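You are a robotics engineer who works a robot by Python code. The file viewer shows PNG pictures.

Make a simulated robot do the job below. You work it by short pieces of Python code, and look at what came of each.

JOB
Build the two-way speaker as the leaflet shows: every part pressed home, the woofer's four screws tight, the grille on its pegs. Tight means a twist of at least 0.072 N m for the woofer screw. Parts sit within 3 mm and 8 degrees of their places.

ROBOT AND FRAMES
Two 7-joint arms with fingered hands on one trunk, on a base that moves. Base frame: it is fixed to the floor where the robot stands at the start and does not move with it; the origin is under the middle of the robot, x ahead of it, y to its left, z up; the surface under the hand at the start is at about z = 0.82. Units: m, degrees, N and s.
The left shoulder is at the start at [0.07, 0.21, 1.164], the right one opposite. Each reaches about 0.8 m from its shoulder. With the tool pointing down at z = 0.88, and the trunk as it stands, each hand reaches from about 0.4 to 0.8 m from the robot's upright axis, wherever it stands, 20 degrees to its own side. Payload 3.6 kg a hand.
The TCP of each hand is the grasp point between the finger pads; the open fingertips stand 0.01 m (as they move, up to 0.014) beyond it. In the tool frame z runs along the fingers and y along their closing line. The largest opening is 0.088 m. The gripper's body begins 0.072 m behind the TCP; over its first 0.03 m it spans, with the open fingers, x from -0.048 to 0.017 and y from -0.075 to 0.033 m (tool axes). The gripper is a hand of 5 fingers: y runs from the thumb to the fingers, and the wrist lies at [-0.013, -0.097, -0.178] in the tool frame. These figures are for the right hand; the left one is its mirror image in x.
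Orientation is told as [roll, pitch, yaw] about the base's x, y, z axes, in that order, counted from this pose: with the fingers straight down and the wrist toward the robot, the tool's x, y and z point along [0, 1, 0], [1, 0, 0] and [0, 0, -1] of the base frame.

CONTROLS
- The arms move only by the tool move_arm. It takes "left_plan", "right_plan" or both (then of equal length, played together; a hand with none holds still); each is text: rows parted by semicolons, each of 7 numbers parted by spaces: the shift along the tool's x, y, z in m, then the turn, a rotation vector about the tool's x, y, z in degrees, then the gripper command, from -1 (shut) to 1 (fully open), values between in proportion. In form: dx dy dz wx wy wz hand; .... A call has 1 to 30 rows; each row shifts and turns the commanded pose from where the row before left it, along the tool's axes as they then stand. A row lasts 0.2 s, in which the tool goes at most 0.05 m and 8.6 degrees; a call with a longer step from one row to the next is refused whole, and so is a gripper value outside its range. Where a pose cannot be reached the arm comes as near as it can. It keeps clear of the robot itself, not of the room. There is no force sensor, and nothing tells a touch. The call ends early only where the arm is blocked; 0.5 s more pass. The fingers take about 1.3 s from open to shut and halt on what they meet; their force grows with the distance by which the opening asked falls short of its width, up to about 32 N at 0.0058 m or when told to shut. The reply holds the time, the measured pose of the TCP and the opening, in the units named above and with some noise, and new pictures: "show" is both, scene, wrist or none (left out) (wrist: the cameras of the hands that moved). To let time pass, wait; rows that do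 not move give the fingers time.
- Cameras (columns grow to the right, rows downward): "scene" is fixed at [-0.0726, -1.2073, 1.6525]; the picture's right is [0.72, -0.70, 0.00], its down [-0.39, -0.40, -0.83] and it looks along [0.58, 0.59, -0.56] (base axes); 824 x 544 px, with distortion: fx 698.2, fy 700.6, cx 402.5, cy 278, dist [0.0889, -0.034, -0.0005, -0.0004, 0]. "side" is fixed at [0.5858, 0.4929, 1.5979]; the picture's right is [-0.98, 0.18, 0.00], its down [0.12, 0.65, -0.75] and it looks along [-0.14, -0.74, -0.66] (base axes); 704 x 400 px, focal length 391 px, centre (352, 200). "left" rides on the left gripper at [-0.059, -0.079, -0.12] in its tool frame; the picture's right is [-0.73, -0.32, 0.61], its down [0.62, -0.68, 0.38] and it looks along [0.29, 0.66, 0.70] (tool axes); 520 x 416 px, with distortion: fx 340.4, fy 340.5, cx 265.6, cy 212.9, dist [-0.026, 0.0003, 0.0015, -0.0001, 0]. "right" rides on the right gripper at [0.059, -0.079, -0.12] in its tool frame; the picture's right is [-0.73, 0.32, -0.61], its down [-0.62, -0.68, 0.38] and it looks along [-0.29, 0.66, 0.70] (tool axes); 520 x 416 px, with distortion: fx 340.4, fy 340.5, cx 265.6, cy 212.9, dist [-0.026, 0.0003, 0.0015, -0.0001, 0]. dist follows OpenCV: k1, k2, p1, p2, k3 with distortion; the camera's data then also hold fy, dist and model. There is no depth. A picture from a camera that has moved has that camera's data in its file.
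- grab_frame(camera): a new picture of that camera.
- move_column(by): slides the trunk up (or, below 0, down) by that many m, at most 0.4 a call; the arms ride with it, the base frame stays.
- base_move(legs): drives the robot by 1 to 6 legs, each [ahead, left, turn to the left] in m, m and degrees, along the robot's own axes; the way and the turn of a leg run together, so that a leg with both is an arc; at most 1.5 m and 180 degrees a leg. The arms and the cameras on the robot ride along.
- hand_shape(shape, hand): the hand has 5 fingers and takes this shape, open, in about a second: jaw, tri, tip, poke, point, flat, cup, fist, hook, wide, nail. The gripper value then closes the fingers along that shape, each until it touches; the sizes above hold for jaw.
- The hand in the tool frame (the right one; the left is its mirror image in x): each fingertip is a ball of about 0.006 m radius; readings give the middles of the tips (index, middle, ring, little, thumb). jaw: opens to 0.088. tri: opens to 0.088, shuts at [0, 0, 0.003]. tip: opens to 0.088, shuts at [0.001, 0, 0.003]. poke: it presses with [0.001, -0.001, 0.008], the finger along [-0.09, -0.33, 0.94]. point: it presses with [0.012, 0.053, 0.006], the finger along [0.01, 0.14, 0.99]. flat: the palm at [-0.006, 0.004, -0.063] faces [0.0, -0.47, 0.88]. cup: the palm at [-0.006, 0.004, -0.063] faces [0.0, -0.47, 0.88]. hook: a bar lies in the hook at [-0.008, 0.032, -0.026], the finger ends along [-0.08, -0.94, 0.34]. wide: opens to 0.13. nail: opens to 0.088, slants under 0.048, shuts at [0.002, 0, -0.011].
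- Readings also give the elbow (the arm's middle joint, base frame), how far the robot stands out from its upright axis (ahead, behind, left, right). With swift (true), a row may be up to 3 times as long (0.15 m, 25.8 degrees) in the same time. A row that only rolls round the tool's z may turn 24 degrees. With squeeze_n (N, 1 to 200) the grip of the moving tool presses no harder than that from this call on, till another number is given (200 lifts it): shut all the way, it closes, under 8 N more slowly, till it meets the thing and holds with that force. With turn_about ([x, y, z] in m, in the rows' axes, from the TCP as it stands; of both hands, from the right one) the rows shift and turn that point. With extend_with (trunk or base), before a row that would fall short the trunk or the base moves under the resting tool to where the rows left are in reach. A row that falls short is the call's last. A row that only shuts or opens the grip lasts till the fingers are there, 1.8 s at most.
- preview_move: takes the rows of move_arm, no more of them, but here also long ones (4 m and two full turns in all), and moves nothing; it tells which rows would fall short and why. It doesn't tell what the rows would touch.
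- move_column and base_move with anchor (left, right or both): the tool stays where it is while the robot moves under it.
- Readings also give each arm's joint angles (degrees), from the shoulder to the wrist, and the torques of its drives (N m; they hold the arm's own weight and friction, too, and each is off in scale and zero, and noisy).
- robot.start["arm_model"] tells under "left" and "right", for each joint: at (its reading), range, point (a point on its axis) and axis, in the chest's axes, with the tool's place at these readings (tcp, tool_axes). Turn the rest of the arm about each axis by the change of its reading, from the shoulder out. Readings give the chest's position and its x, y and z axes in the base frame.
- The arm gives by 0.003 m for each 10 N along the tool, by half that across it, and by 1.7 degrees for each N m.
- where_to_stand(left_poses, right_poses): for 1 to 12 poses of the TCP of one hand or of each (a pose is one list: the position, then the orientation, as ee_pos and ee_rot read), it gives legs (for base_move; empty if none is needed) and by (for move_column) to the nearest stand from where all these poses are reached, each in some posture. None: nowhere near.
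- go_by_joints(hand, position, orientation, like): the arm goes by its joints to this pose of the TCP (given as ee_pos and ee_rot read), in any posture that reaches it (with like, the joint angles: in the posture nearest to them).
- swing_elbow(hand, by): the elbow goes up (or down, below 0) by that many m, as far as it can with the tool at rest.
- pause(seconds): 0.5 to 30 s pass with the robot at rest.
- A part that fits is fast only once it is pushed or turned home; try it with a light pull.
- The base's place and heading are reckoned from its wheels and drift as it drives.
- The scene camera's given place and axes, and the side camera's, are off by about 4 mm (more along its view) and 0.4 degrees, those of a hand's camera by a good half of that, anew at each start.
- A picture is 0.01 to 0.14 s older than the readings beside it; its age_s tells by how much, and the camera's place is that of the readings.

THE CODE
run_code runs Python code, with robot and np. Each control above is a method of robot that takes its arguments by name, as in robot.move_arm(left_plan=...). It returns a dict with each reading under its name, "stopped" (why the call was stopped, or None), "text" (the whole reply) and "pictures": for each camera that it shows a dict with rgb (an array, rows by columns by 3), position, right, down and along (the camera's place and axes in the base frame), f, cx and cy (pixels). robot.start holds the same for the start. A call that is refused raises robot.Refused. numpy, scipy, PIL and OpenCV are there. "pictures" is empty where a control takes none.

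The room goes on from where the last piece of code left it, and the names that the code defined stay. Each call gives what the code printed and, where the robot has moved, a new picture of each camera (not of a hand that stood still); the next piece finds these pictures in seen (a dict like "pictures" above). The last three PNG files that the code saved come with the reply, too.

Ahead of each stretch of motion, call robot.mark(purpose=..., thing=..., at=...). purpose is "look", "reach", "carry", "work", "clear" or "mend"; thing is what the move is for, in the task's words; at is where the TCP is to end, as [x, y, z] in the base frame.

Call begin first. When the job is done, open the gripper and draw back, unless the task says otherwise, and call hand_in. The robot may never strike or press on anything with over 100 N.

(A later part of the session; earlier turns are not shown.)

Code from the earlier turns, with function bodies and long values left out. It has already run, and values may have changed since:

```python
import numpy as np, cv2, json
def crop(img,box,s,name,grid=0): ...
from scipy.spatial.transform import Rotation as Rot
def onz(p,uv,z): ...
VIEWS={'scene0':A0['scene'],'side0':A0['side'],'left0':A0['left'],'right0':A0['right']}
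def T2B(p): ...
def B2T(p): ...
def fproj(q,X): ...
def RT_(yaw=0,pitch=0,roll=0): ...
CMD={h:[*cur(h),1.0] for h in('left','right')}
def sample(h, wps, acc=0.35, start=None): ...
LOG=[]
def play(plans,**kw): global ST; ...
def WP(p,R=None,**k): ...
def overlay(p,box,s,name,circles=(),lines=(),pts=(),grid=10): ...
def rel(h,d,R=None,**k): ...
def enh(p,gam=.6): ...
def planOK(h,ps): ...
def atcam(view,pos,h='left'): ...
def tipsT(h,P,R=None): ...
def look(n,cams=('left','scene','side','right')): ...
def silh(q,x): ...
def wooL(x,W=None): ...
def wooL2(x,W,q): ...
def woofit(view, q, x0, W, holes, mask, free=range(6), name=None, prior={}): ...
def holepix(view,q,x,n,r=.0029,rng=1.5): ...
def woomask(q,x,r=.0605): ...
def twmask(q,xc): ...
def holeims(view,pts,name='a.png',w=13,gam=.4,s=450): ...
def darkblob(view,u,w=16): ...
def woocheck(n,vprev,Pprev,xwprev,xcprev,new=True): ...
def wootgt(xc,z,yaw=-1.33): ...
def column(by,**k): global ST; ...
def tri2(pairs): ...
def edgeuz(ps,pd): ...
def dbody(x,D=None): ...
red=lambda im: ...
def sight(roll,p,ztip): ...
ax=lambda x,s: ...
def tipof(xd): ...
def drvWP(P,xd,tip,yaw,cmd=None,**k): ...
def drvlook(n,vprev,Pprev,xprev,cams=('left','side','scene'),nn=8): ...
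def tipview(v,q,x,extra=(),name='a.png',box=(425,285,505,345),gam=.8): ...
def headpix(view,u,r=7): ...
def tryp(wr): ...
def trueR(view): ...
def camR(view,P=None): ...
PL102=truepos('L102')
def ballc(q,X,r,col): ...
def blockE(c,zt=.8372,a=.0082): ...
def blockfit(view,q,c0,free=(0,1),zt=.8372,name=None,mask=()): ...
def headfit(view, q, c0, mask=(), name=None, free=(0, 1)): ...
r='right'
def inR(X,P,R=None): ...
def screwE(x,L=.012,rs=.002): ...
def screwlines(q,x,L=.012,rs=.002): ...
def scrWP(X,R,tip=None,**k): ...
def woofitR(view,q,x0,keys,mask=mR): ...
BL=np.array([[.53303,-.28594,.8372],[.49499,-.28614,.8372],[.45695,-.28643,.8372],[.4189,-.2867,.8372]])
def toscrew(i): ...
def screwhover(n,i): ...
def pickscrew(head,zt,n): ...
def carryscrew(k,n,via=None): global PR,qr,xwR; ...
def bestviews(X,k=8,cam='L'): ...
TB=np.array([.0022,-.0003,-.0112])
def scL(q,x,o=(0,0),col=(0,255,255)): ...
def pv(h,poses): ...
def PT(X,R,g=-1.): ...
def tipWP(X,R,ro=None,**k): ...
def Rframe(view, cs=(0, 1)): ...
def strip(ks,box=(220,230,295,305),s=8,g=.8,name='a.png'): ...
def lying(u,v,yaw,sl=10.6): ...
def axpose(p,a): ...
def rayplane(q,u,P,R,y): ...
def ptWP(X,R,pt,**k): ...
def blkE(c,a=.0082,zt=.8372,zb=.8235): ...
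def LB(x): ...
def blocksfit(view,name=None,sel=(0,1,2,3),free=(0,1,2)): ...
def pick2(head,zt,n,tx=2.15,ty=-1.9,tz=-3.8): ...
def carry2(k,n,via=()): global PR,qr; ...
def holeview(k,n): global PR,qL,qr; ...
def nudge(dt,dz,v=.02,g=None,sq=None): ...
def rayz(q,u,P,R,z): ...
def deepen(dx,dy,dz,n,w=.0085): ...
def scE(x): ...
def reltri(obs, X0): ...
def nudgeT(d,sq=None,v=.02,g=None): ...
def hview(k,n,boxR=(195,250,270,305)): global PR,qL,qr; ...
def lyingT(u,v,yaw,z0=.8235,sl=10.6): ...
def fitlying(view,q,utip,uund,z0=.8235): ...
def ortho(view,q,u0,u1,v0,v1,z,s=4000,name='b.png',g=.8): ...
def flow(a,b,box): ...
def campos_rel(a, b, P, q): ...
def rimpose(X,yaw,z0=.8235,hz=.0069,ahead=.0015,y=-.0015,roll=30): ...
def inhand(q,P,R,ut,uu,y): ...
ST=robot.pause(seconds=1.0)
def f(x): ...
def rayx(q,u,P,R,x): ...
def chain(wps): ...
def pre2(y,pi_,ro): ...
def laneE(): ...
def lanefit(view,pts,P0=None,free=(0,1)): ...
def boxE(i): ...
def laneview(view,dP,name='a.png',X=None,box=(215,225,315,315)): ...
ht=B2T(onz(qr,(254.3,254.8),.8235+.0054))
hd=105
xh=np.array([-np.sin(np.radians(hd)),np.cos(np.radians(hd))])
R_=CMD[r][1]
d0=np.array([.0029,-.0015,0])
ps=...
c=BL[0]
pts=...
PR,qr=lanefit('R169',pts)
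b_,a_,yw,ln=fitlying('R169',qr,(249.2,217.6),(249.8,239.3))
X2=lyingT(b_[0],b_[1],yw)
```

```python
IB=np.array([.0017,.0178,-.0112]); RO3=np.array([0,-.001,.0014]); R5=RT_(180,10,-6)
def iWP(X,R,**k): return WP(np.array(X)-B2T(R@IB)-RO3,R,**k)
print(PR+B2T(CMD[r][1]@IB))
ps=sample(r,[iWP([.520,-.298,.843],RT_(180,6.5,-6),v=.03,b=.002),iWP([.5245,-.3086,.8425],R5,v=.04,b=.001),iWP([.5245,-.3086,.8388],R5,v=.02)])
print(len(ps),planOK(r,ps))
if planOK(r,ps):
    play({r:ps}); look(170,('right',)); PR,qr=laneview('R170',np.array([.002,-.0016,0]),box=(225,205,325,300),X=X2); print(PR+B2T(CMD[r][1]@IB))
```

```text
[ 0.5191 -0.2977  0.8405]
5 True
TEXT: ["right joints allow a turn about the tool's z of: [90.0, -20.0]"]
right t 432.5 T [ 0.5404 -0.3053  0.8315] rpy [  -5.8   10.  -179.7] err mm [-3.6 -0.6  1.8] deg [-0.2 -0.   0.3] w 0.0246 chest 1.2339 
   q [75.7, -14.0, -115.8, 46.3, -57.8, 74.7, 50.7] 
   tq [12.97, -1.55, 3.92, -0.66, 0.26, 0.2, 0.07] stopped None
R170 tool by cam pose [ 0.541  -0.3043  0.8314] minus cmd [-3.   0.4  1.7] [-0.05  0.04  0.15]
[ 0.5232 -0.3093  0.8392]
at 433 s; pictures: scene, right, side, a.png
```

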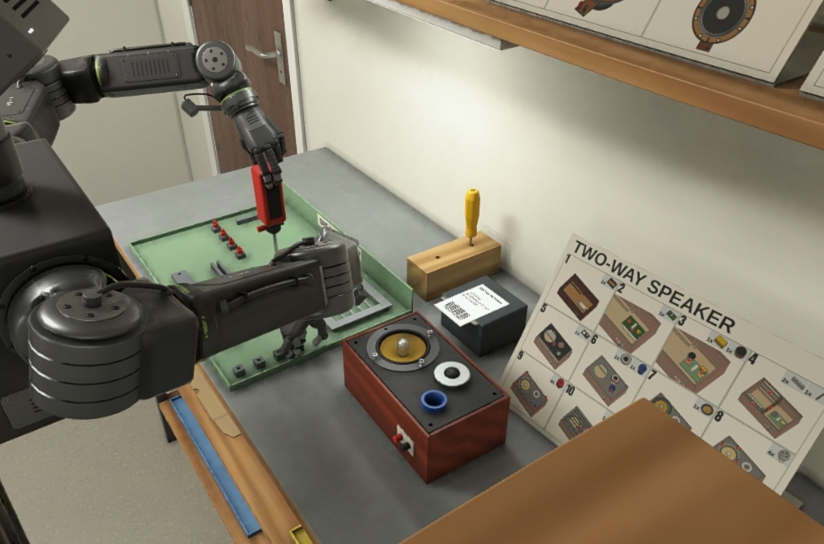

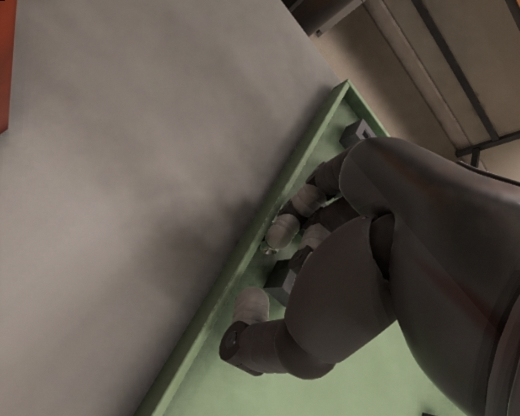

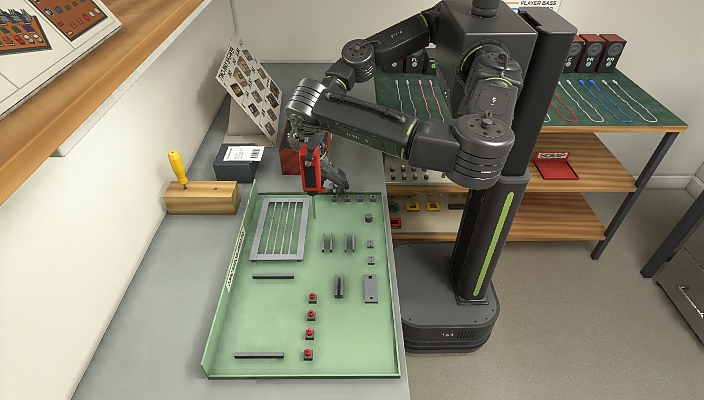

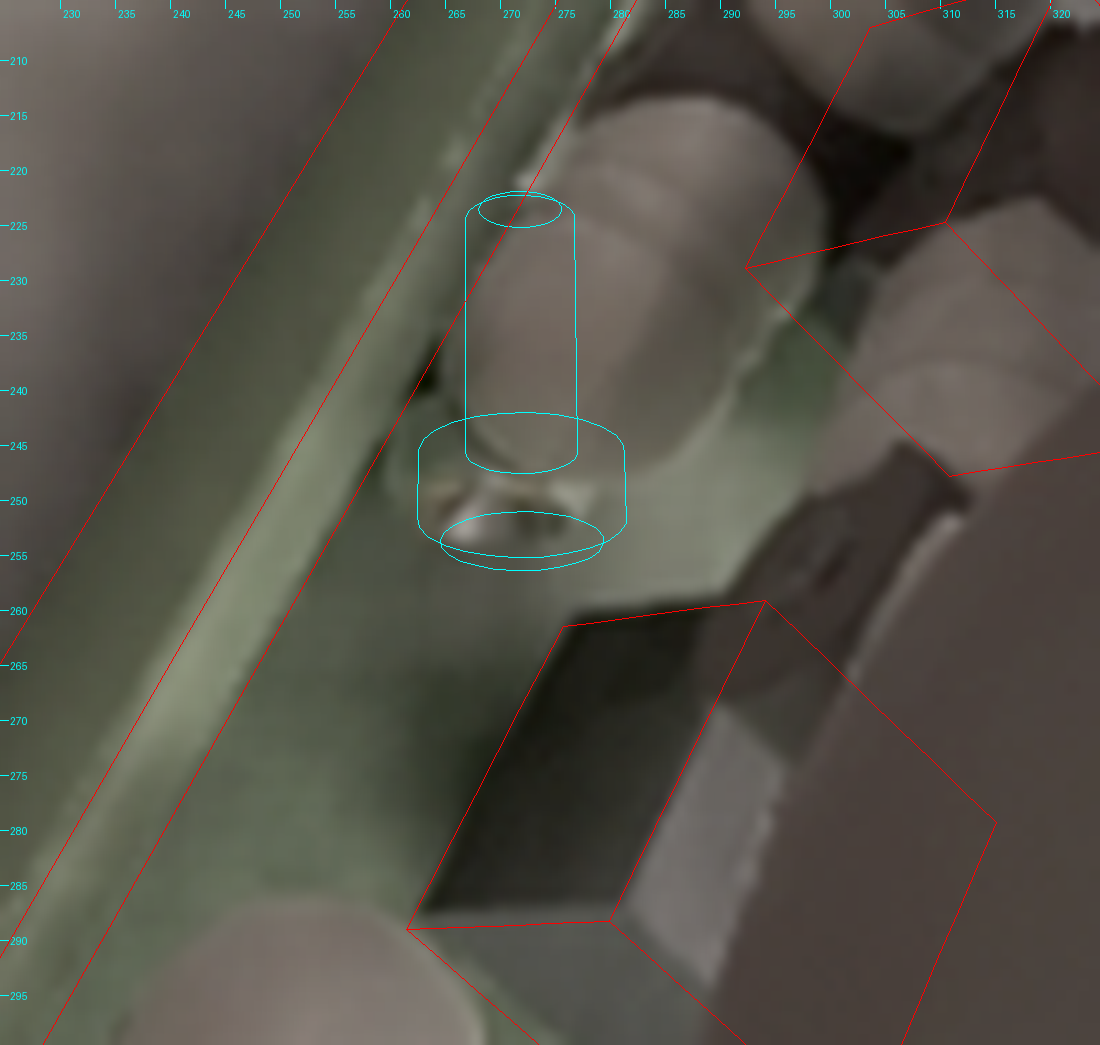

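```python
ps=sample(r,[rel(r,[-.0012,.003,-.0016],v=.015,b=.001),rel(r,[-.005,.010,-.002],v=.02,b=.003),rel(r,[-.0118,.0185,-.002],v=.02)])
print(len(ps),planOK(r,ps))
if planOK(r,ps):
    play({r:ps}); look(171,('right',)); PR,qr=laneview('R171',np.array([.0025,-.0016,0]),box=(225,195,325,290)); print(PR+B2T(CMD[r][1]@IB))
```

```text
7 True
TEXT: ["right joints allow a turn about the tool's z of: [70.0, -10.0]"]
right t 434.6 T [ 0.5307 -0.2896  0.8292] rpy [  -5.9    9.9 -179.4] err mm [-1.4 -3.4  1.5] deg [-0.1  0.1  0.6] w 0.021 chest 1.2331 
   q [71.0, -15.5, -106.8, 43.8, -68.1, 78.8, 53.0] 
   tq [8.45, -7.93, 4.49, 2.98, 1.64, -1.16, 0.08] stopped None
R171 tool by cam pose [ 0.5328 -0.2873  0.8311] minus cmd [ 0.6 -1.   3.4] [0.03 0.16 0.52]
[ 0.5148 -0.2929  0.8379]
at 435 s; pictures: scene, right, side, a.png
```

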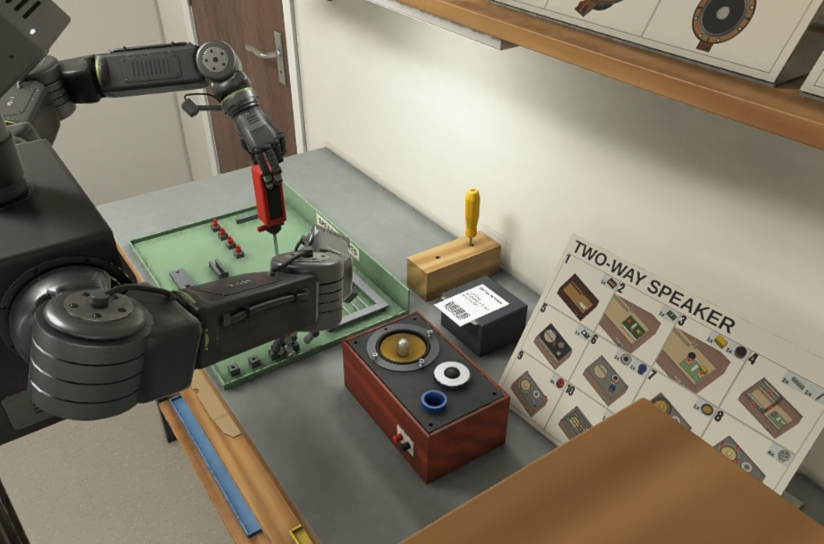

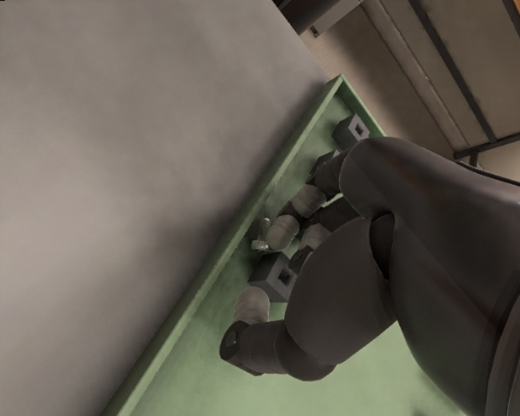

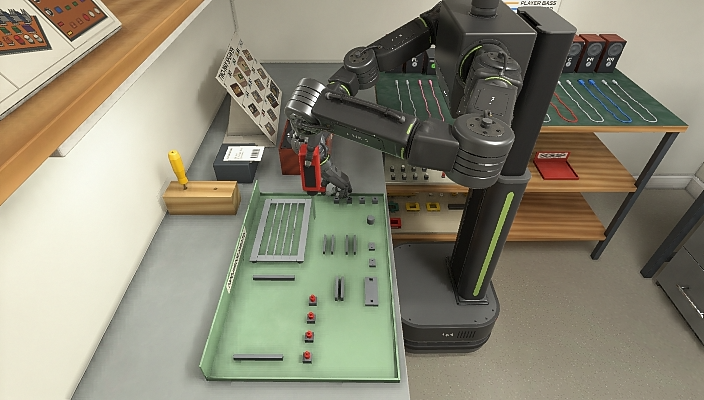

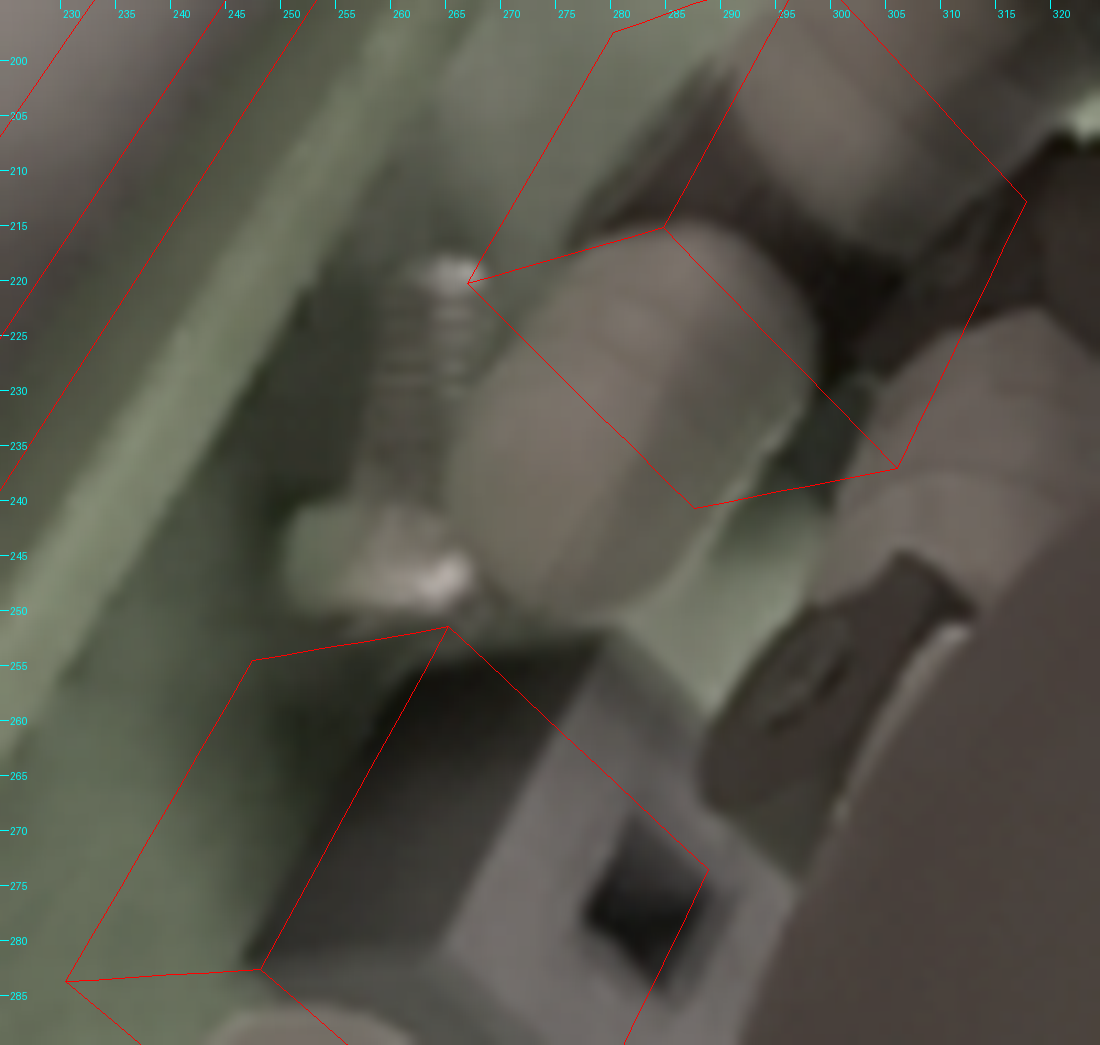

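```python
am=robot.start['arm_model']['right']
def fk(st):
    q=np.array(st['right_joints_deg'] if 'right_joints_deg' in st else st[[k for k in st if k.startswith('right') and 'joint' in k and 'torq' not in k][0]])
    Rm=np.eye(3); t=np.zeros(3); A=[];Pn=[]
    for j in range(7):
        a=Rm@np.array(am['axis'][j]); p=Rm@np.array(am['point'][j])+t; A.append(a);Pn.append(p)
        Rj_=Rot.from_rotvec(a/np.linalg.norm(a)*np.radians(q[j]-am['at'][j])).as_matrix(); Rm=Rj_@Rm; t=Rj_@(t-p)+p
    return np.array(A),np.array(Pn),Rm@np.array(am['tcp'])+t
print([k for k in ST if k!='pictures'])
print({k:ST[k] for k in ST if 'chest' in k})
look(171,('left','side','scene'))
qL=atcam('L171',PL102); qq=dict(qL); qq['cx']+=3; qq['cy']-=1.8
ortho('L171',qq,.37,.66,-.34,-.10,.8372,name='b.png');
crop(enh(VIEWS['R171'],.6),(230,130,380,340),5,'a.png',10)
```

```text
['stopped', 'text', 'time_s', 'left_ee_pos', 'left_ee_rot', 'left_width', 'left_shape', 'left_fingertips', 'left_joint angles', 'left_joint torques', 'left_elbow', 'right_ee_pos', 'right_ee_rot', 'right_width', 'right_shape', 'right_fingertips', 'right_joint angles', 'right_joint torques', 'right_elbow', "right joints allow a turn about the tool's z of", 'trunk travel left (down, up)', 'robot x, y, heading', 'stands out', 'chest position', 'chest axes']
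{'chest position': [0.0353, -0.4407, 1.2331], 'chest axes': [[0.987, -0.1608, -0.0035], [0.1608, 0.987, -0.0001], [0.0035, -0.0004, 1.0]]}
L171 tool by cam pose [ 0.5753 -0.134   1.0956] minus cmd [ 0.4  0.6 -2.1] [-0.27 -0.13  0.21]
at 436 s; pictures: b.png, a.png
```

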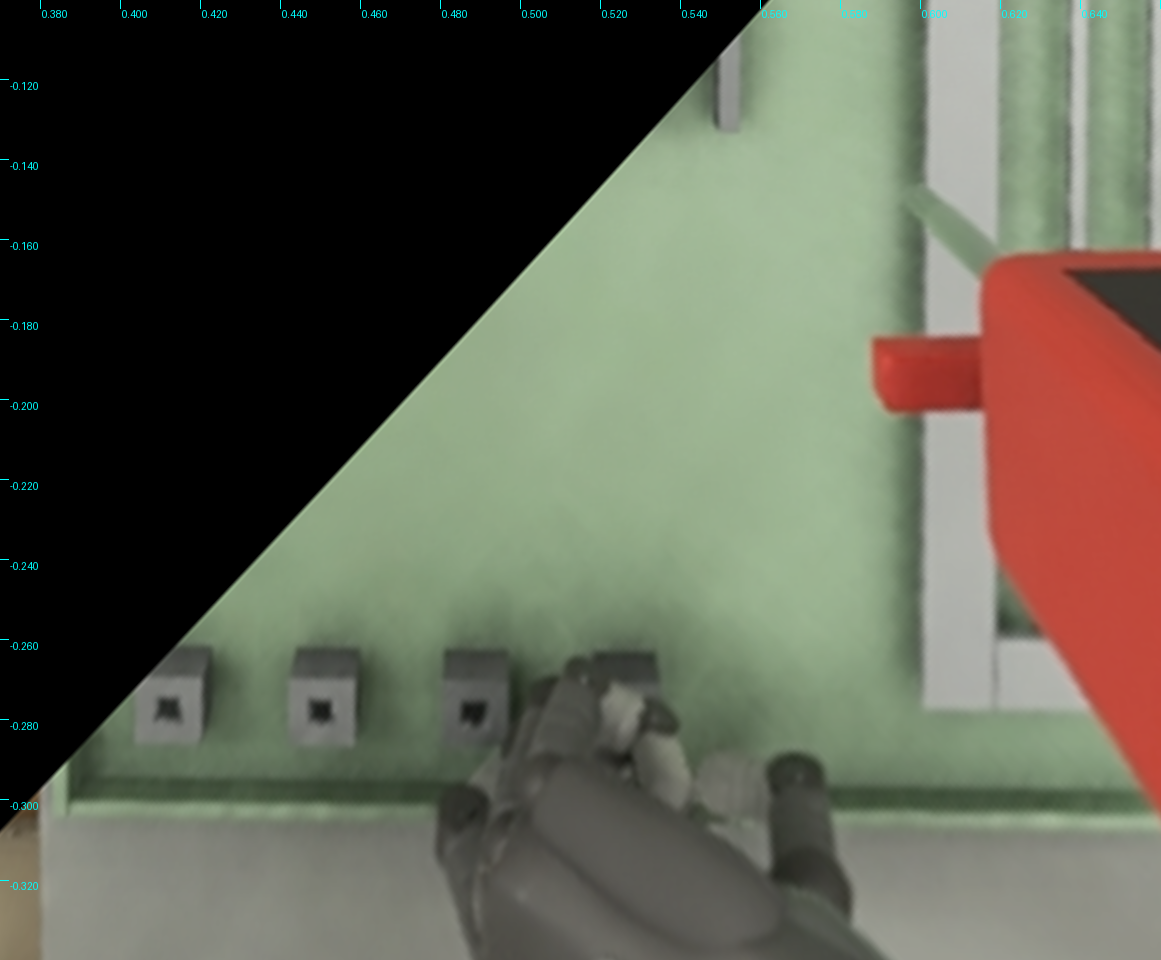

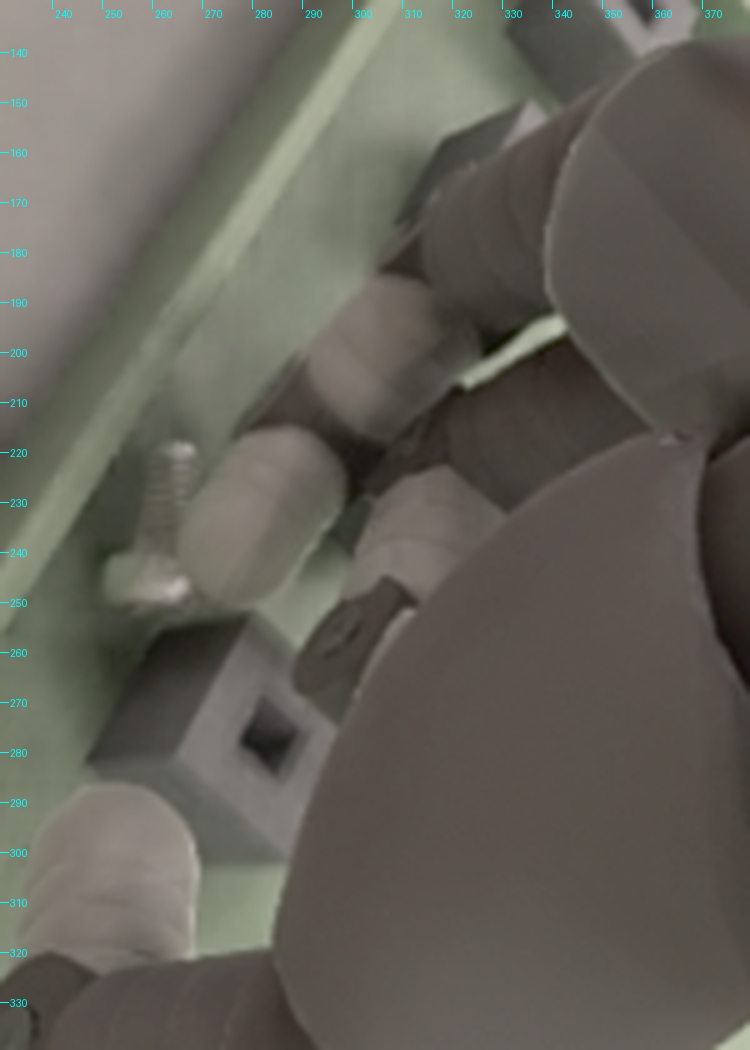

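```python
def fk(q):
    Rm=np.eye(3); t=np.zeros(3); A=[];Pn=[]
    for j in range(7):
        a=Rm@np.array(am['axis'][j]); p=Rm@np.array(am['point'][j])+t; A.append(a);Pn.append(p)
        Rj_=Rot.from_rotvec(a/np.linalg.norm(a)*np.radians(q[j]-am['at'][j])).as_matrix(); Rm=Rj_@Rm; t=Rj_@(t-p)+p
    return np.array(A),np.array(Pn),Rm@np.array(am['tcp'])+t
def force(l,l0):
    A,Pn,tc=fk(l['right_joint angles']); Cx=np.array(l['chest axes']).T
    J=np.array([np.cross(A[j],tc-Pn[j]) for j in range(7)]); dt=np.array(l['right_joint torques'])-np.array(l0['right_joint torques'])
    w=np.array([1,1,1,1,3,3,3.]); F=np.linalg.lstsq(J*w[:,None],-dt*w,rcond=None)[0]
    return B2T(Cx@F).round(1),(J@F+dt).round(2)
print(force(LOG[-1],LOG[-2]),force(LOG[-3],LOG[-4]),force(LOG[-3],LOG[-2]))
print(ST['right_fingertips'])
c=BL[0]
pts=[([c[0]-.0082,c[1]-.0082,.8372],(279.8,251.7)),([c[0]+.0082,c[1]-.0082,.8372],(264.3,281)),([c[0]+.0082,c[1]-.0082,.8235],(246.6,281.8))]
PR,qr=lanefit('R171',pts); print(PR+B2T(CMD[r][1]@IB),tipsT(r,PR))
b_,a_,yw,ln=fitlying('R171',qr,(263.6,219.6),(259.7,243.3)); print(b_,a_,yw,ln)
X2=lyingT(b_[0],b_[1],yw)
overlay(enh(VIEWS['R171'],.6),(235,205,305,270),15,'a.png',lines=scL(qr,X2)+[(fproj(qr,T2B(np.linspace(e[0],e[1],8))),(255,0,0)) for e in laneE()],grid=5)
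```

```text
(array([  5.7, -10.3,   7.3]), array([ 0.31, -0.54, -0.47,  0.63, -0.18, -0.01,  0.28])) (array([ 3.5, -6.5,  4.3]), array([-0.26, -0.38, -0.15, -1.08,  0.06,  0.04,  0.12])) (array([ 3.4, -6.9,  3.2]), array([ 0.1 , -0.8 , -0.99, -0.78,  0.04,  0.02,  0.13]))
[[0.0019, 0.0145, -0.0097], [-0.0066, -0.003, -0.0409], [-0.0217, -0.0058, -0.0475], [-0.0307, -0.0067, -0.0519], [0.0023, -0.0189, -0.0112]]
lanefit [-7.92  8.25] [ 0.26 -0.6   0.12  0.11 -0.33  0.48]
[ 0.5202 -0.2996  0.8379] [[ 0.5237 -0.2996  0.837 ]
 [ 0.5354 -0.2944  0.8714]
 [ 0.5368 -0.2801  0.8799]
 [ 0.5367 -0.2716  0.8853]
 [ 0.5564 -0.3002  0.8442]]
[ 0.5239 -0.3005  0.8281] [ 0.5114 -0.304   0.826 ] 105.76771374439052 0.013162676763543154
at 436 s; pictures: a.png
```

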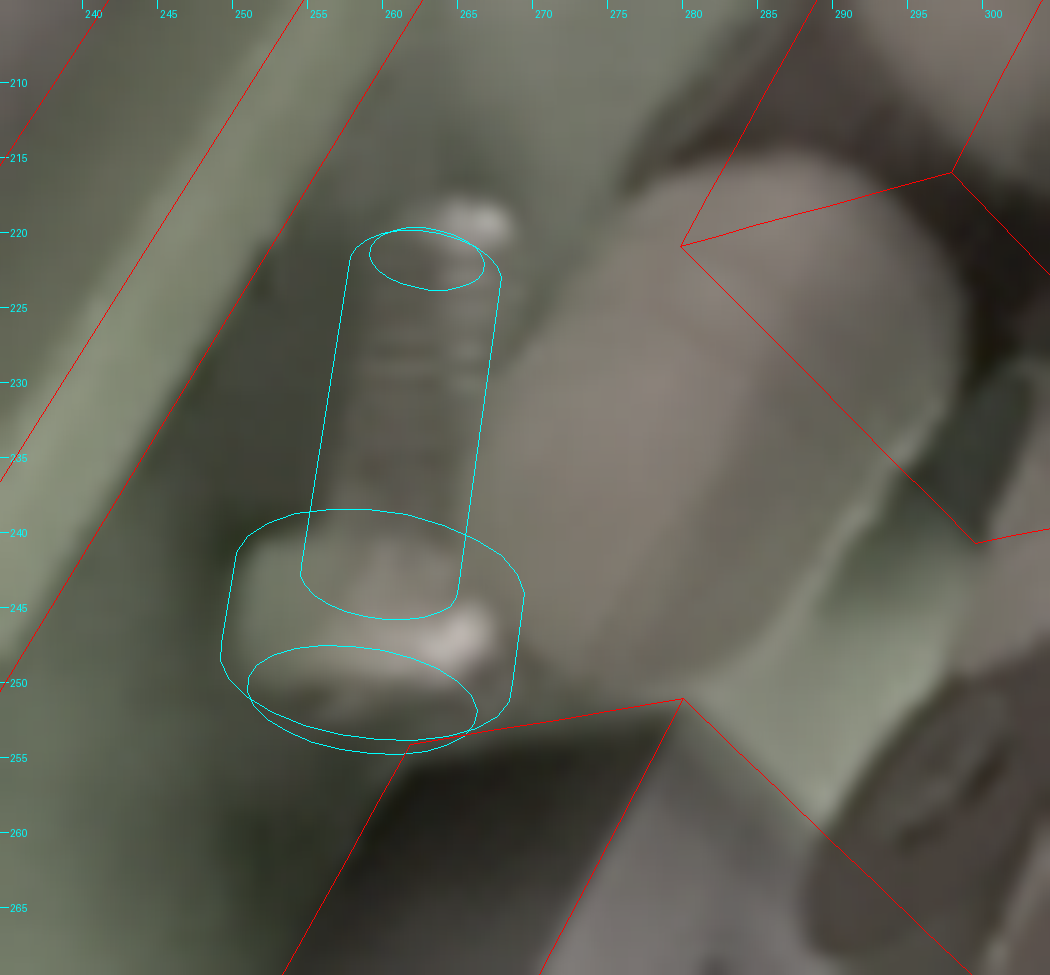

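```python
ps=sample(r,[rel(r,[.003,-.0038,.0015],v=.015,b=.001),rel(r,[.003,-.0038,.007],v=.02)])
play({r:ps}); look(172,('right','left')); print(force(LOG[-1],LOG[-3]))
DT=np.array([-.0062,.0075,0])
PR,qr=laneview('R172',np.array([.0017,-.001,0])-DT,box=(225,195,325,290)); print(PR+B2T(CMD[r][1]@IB))
```

```text
TEXT: ["right joints allow a turn about the tool's z of: [70.0, -10.0]"]
right t 437.1 T [ 0.5305 -0.2894  0.8352] rpy [  -5.8   10.1 -179.8] err mm [-4.7  0.7  0.5] deg [-0.2 -0.1  0.2] w 0.0304 chest 1.2328 
   q [71.9, -14.3, -106.6, 46.2, -68.0, 78.4, 54.4] 
   tq [13.28, -2.27, 4.04, 0.2, 0.39, 0.18, 0.04] stopped None
L172 tool by cam pose [ 0.5763 -0.1339  1.0962] minus cmd [ 1.4  0.7 -1.5] [-0.32 -0.37  0.24]
R172 tool by cam pose [ 0.5317 -0.2891  0.8357] minus cmd [-3.4  1.   1. ] [-0.   -0.05  0.23]
(array([ 0.6, -0.6, -1. ]), array([ 0.21, -0.12, -0.26,  0.55, -0.09, -0.  , -0.02]))
[ 0.5196 -0.3006  0.8431]
at 437 s; pictures: scene, right, side, a.png
```

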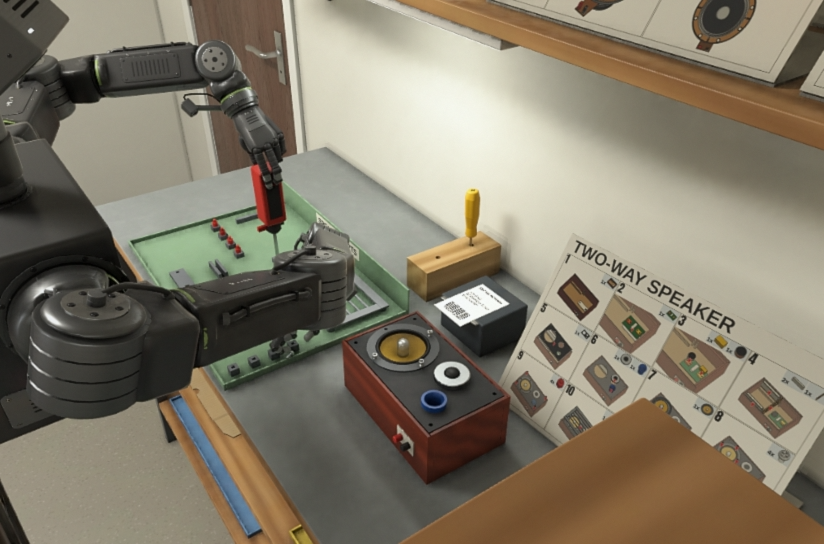

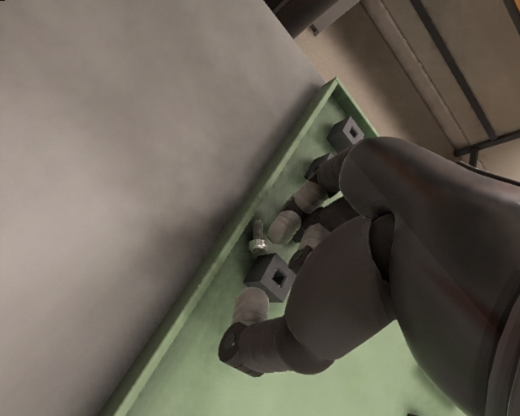

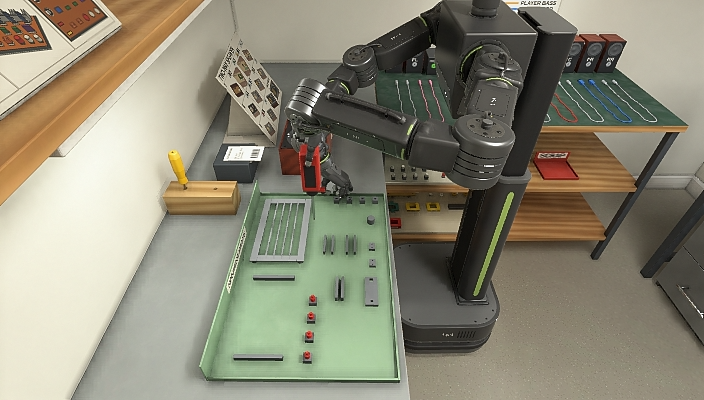

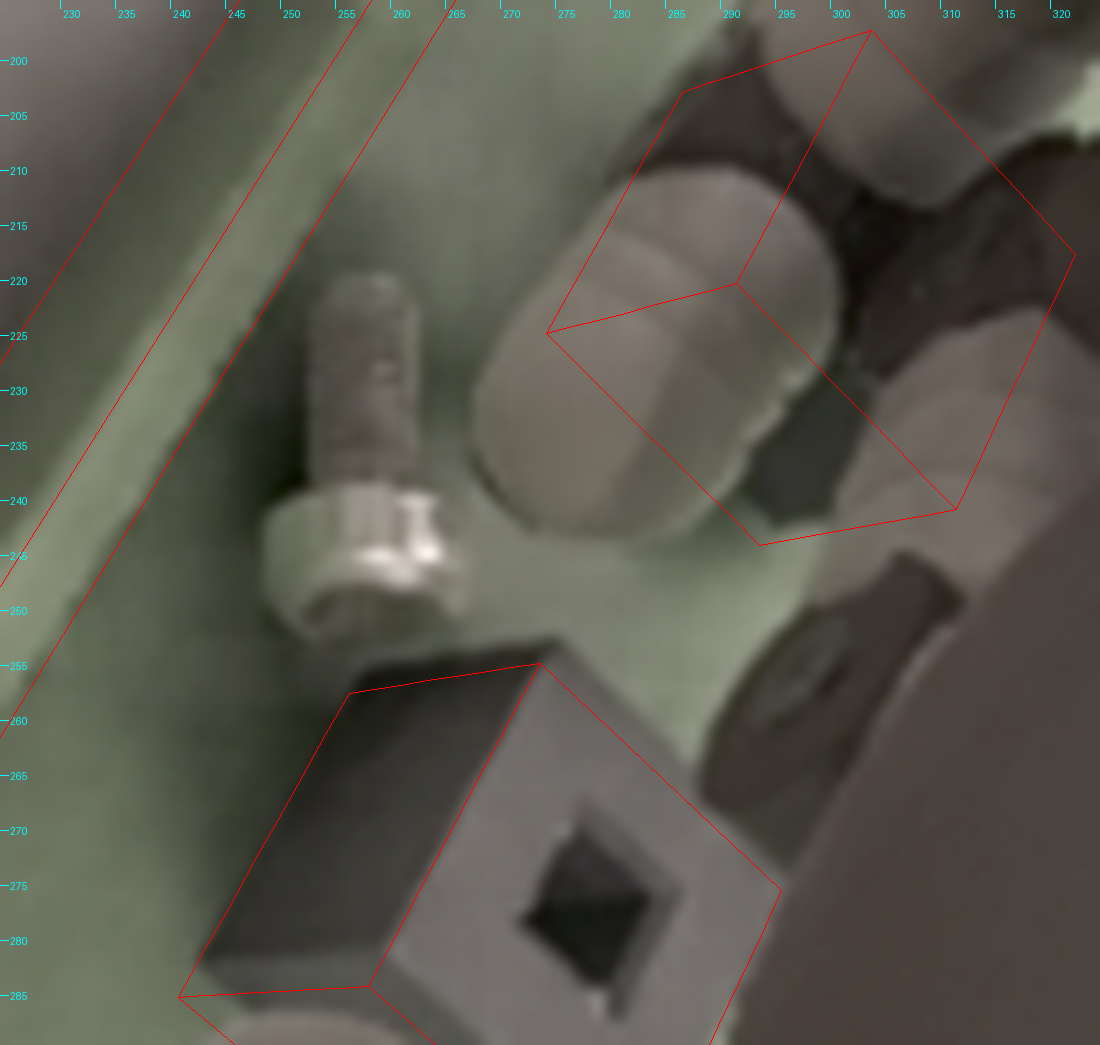

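```python
c=BL[0]
pts=[([c[0]-.0082,c[1]-.0082,.8372],(275.2,252.6)),([c[0]+.0082,c[1]-.0082,.8372],(259.7,281)),([c[0]+.0082,c[1]-.0082,.8235],(242.2,282)),([c[0]-.0082,c[1]-.0082,.8235],(257.6,255.4)),([BL[1][0]+.0082,BL[1][1]+.0082,.8235],(294.6,241.8))]
PR,qr=lanefit('R172',pts); print(PR+B2T(CMD[r][1]@IB),tipsT(r,PR)[[0,4]])
b_,a_,yw,ln=fitlying('R172',qr,(257.6,221.2),(257.4,243.3)); print(b_,a_,yw,ln)
X2=lyingT(b_[0],b_[1],yw)
overlay(enh(VIEWS['R172'],.6),(235,205,305,270),15,'a.png',lines=scL(qr,X2)+[(fproj(qr,T2B(np.linspace(e[0],e[1],8))),(255,0,0)) for e in laneE()],grid=5)
```

```text
lanefit [-9.47  8.52] [-0.16 -0.43 -0.08  0.27  0.12  0.4   0.07 -0.36  0.12  0.09]
[ 0.5211 -0.3006  0.8431] [[ 0.5169 -0.2999  0.8403]
 [ 0.5573 -0.3014  0.8493]]
[ 0.5226 -0.2999  0.8281] [ 0.512 -0.305  0.826] 115.476754359514 0.011943904669372488
at 437 s; pictures: a.png
```

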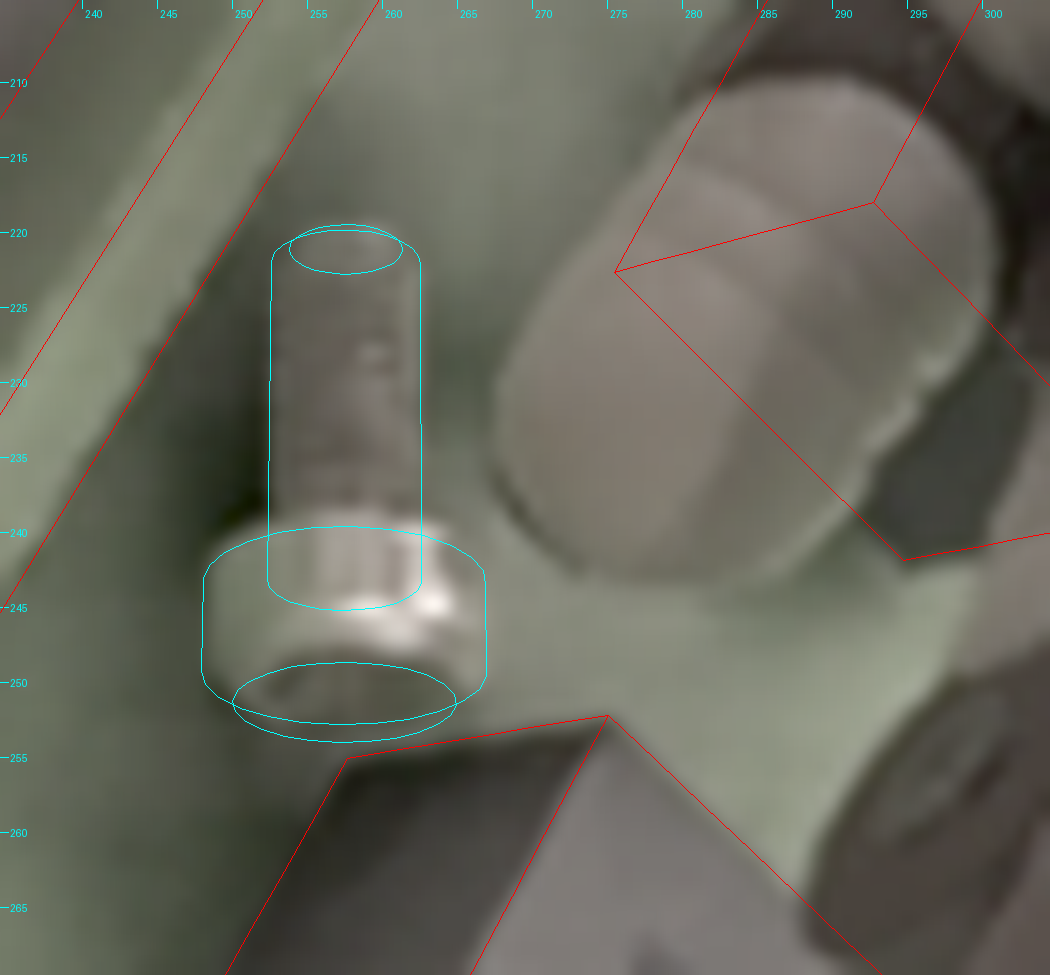

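```python
R6=RT_(180,3,-4); C=PR+B2T(CMD[r][1]@TB); print(C)
Cc=B2T(CMD[r][0]+CMD[r][1]@TB); OT=C-Cc; print('true(tray)-cmd',OT)
def cWP(X,R,**k): return WP(np.array(X)-B2T(R@TB)-OT,R,**k)
OT=OT+[.0025,-.0005,.0007]
ps=sample(r,[cWP([.5185,-.3046,.8455],R6,v=.04,b=.003),cWP([.5185,-.3046,.8345],R6,v=.025)])
print(len(ps),planOK(r,ps))
if planOK(r,ps):
    play({r:ps}); look(173,('right',)); print(force(LOG[-1],LOG[-2]))
    dP=np.array([.0092,-.0085,0]); PR,qr=laneview('R173',dP,X=X2); print(PR+B2T(CMD[r][1]@TB),tipsT(r,PR)[[0,4]])
```

```text
[ 0.539  -0.3011  0.8462]
true(tray)-cmd [ 0.0054 -0.0077  0.0007]
7 True
TEXT: ["right joints allow a turn about the tool's z of: [90.0, 0.0]"]
right t 439.1 T [ 0.5076 -0.2947  0.8231] rpy [  -4.     3.1 -179.7] err mm [-3.3 -1.3  1.1] deg [ 0.  -0.1  0.3] w 0.0239 chest 1.2314 
   q [71.7, -17.9, -114.8, 40.1, -55.6, 80.6, 50.5] 
   tq [12.46, -3.4, 3.38, -0.17, 0.3, 0.19, 0.06] stopped None
R173 tool by cam pose [ 0.509  -0.2942  0.8231] minus cmd [-1.8 -0.8  1.1] [ 0.09 -0.16  0.27]
(array([ 0.7, -0.3,  1.8]), array([ 0.06, -0.94, -0.41, -0.62, -0.11,  0.08,  0.03]))
[ 0.5172 -0.3059  0.8341] [[ 0.4987 -0.3061  0.8324]
 [ 0.5347 -0.3054  0.8349]]
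at 439 s; pictures: scene, right, side, a.png
```

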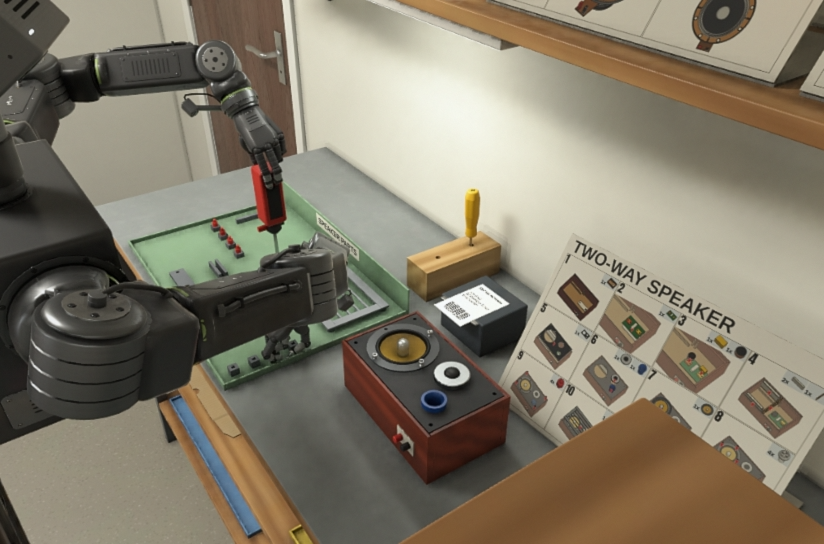

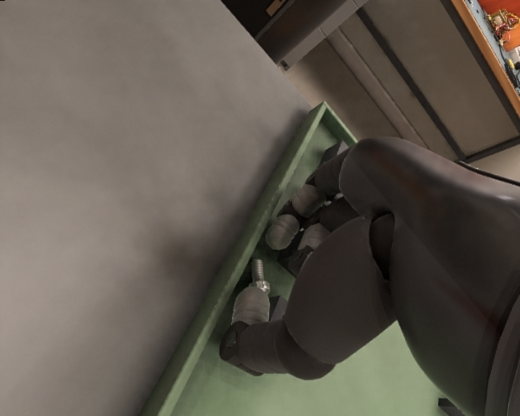

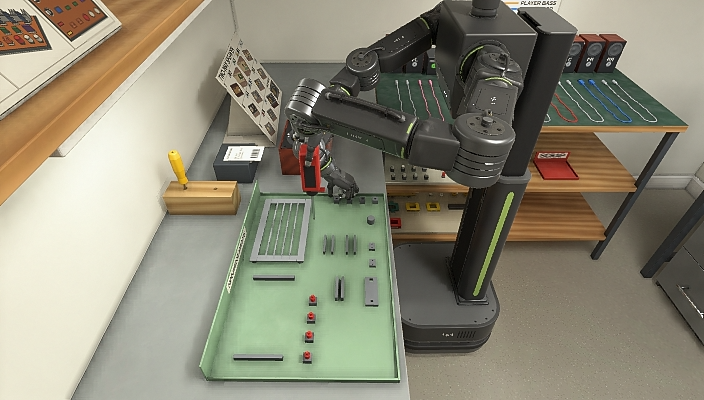

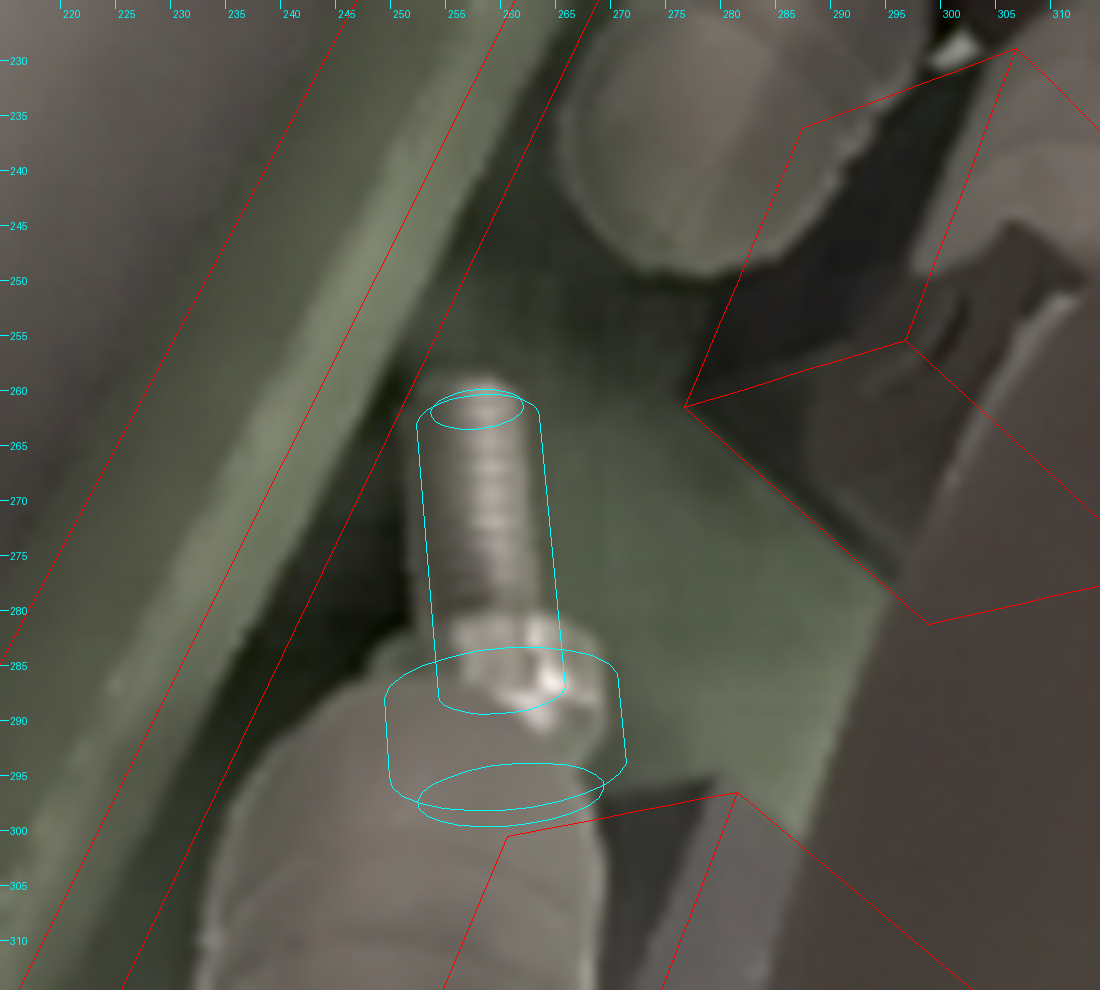

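```python
ps=sample(r,[rel(r,[0,0,-.0024],v=.02,b=.001),rel(r,[-.0072,.0009,-.0024],v=.02)])
play({r:ps}); look(174,('right',)); print(force(LOG[-1],LOG[-3]))
dP=np.array([.0094,-.0078,0]); PR,qr=laneview('R174',dP,X=X2); print(PR+B2T(CMD[r][1]@TB),tipsT(r,PR)[[0,4]])
```

```text
TEXT: ["right joints allow a turn about the tool's z of: [90.0, 0.0]"]
right t 440.0 T [ 0.5009 -0.2927  0.8203] rpy [  -3.9    3.2 -179.8] err mm [-2.7 -0.2  0.7] deg [-0.1 -0.2  0.2] w 0.0236 chest 1.2314 
   q [71.9, -17.2, -115.0, 42.9, -55.9, 79.2, 52.0] 
   tq [12.59, -3.12, 3.58, 0.39, 0.56, 0.25, 0.01] stopped None
R174 tool by cam pose [ 0.5018 -0.2913  0.8214] minus cmd [-1.9  1.2  1.8] [ 0.11 -0.1   0.19]
(array([ 1.3, -0.3,  0.8]), array([ 0.12, -0.38, -0.4 , -0.26, -0.  ,  0.02, -0.03]))
[ 0.5105 -0.3028  0.8319] [[ 0.4935 -0.3025  0.8305]
 [ 0.5295 -0.3024  0.8329]]
at 440 s; pictures: scene, right, side, a.png
```

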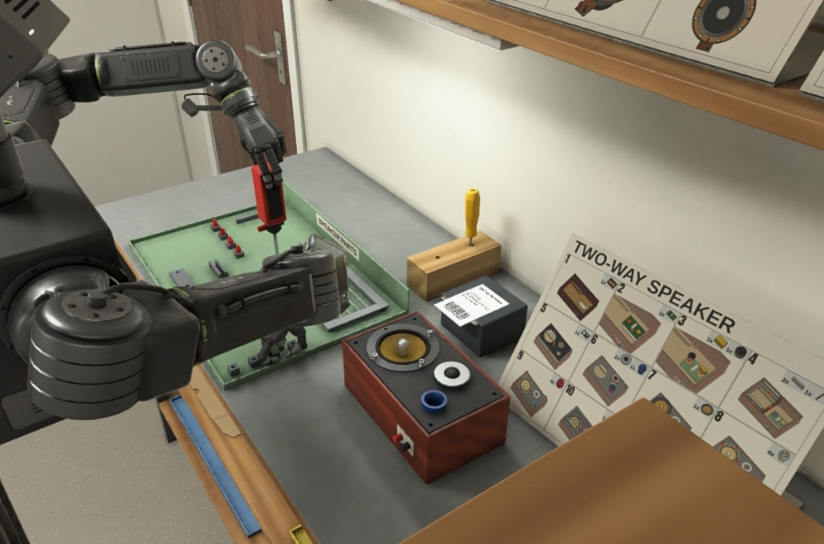

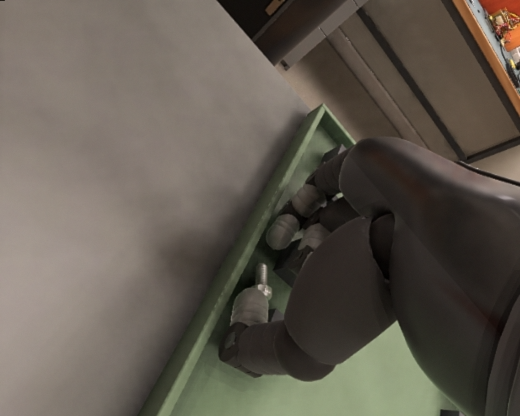

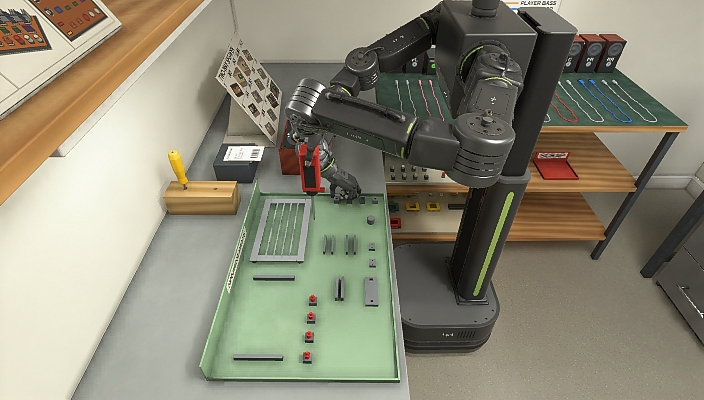

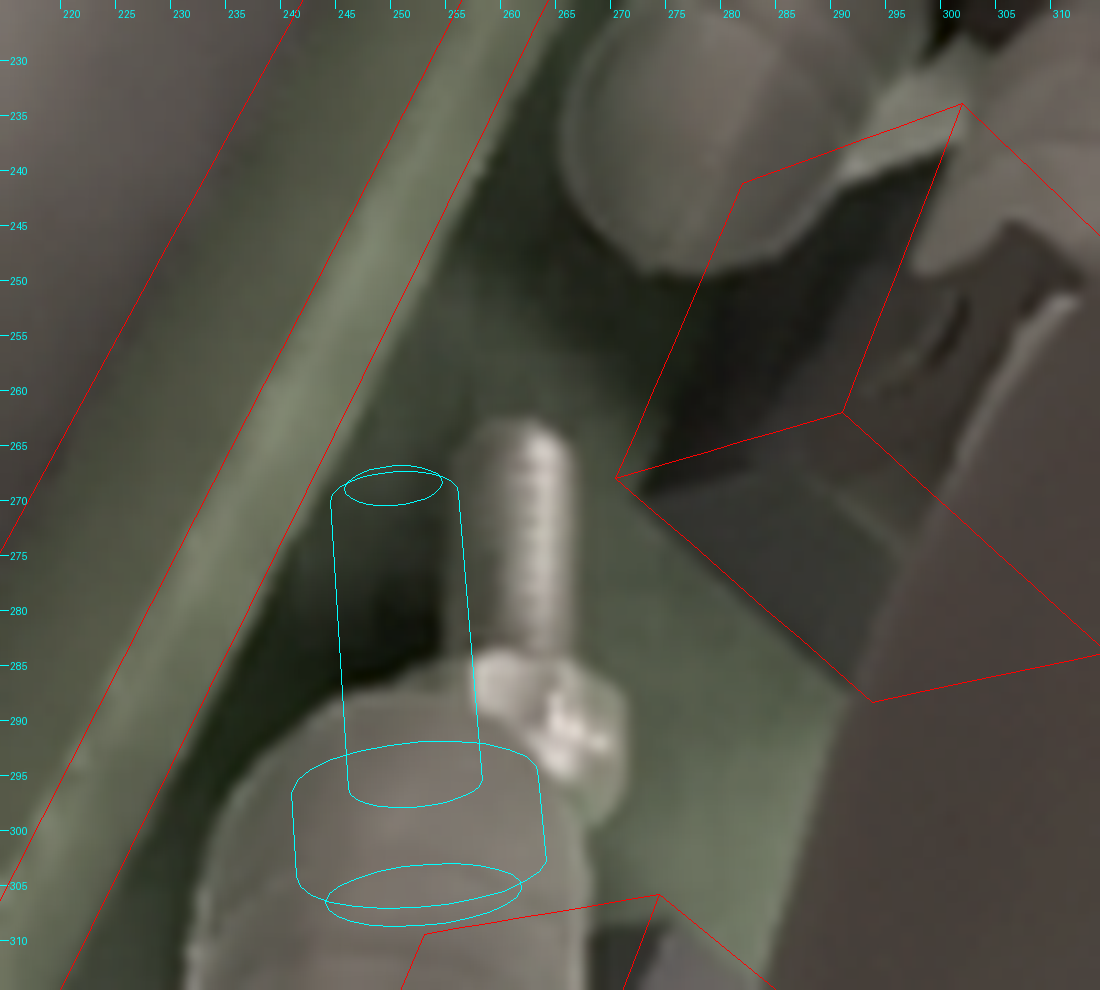

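```python
pts=[([BL[0][0]-.0082,BL[0][1]-.0082,.8372],(275.6,308)),([BL[1][0]+.0082,BL[1][1]-.0082,.8235],(272,270))]
PR,qr=lanefit('R174',pts); print(PR+B2T(CMD[r][1]@TB),tipsT(r,PR)[[0,4]])
b_,a_,yw,ln=fitlying('R174',qr,(261.6,265.4),(260.3,291)); print(b_,a_,yw,ln)
X2=lyingT(b_[0],b_[1],yw)
overlay(enh(VIEWS['R174'],.6),(230,245,300,315),15,'a.png',lines=scL(qr,X2)+[(fproj(qr,T2B(np.linspace(e[0],e[1],8))),(255,0,0)) for e in laneE()],grid=5)
```

```text
lanefit [-9.03  8.8 ] [ 0.27  0.07 -0.31 -0.08]
[ 0.5101 -0.3038  0.8319] [[ 0.4932 -0.3035  0.8305]
 [ 0.5292 -0.3034  0.8329]]
[ 0.5181 -0.2983  0.8281] [ 0.5066 -0.3016  0.826 ] 106.13370268345939 0.012179004016568185
at 440 s; pictures: a.png
```

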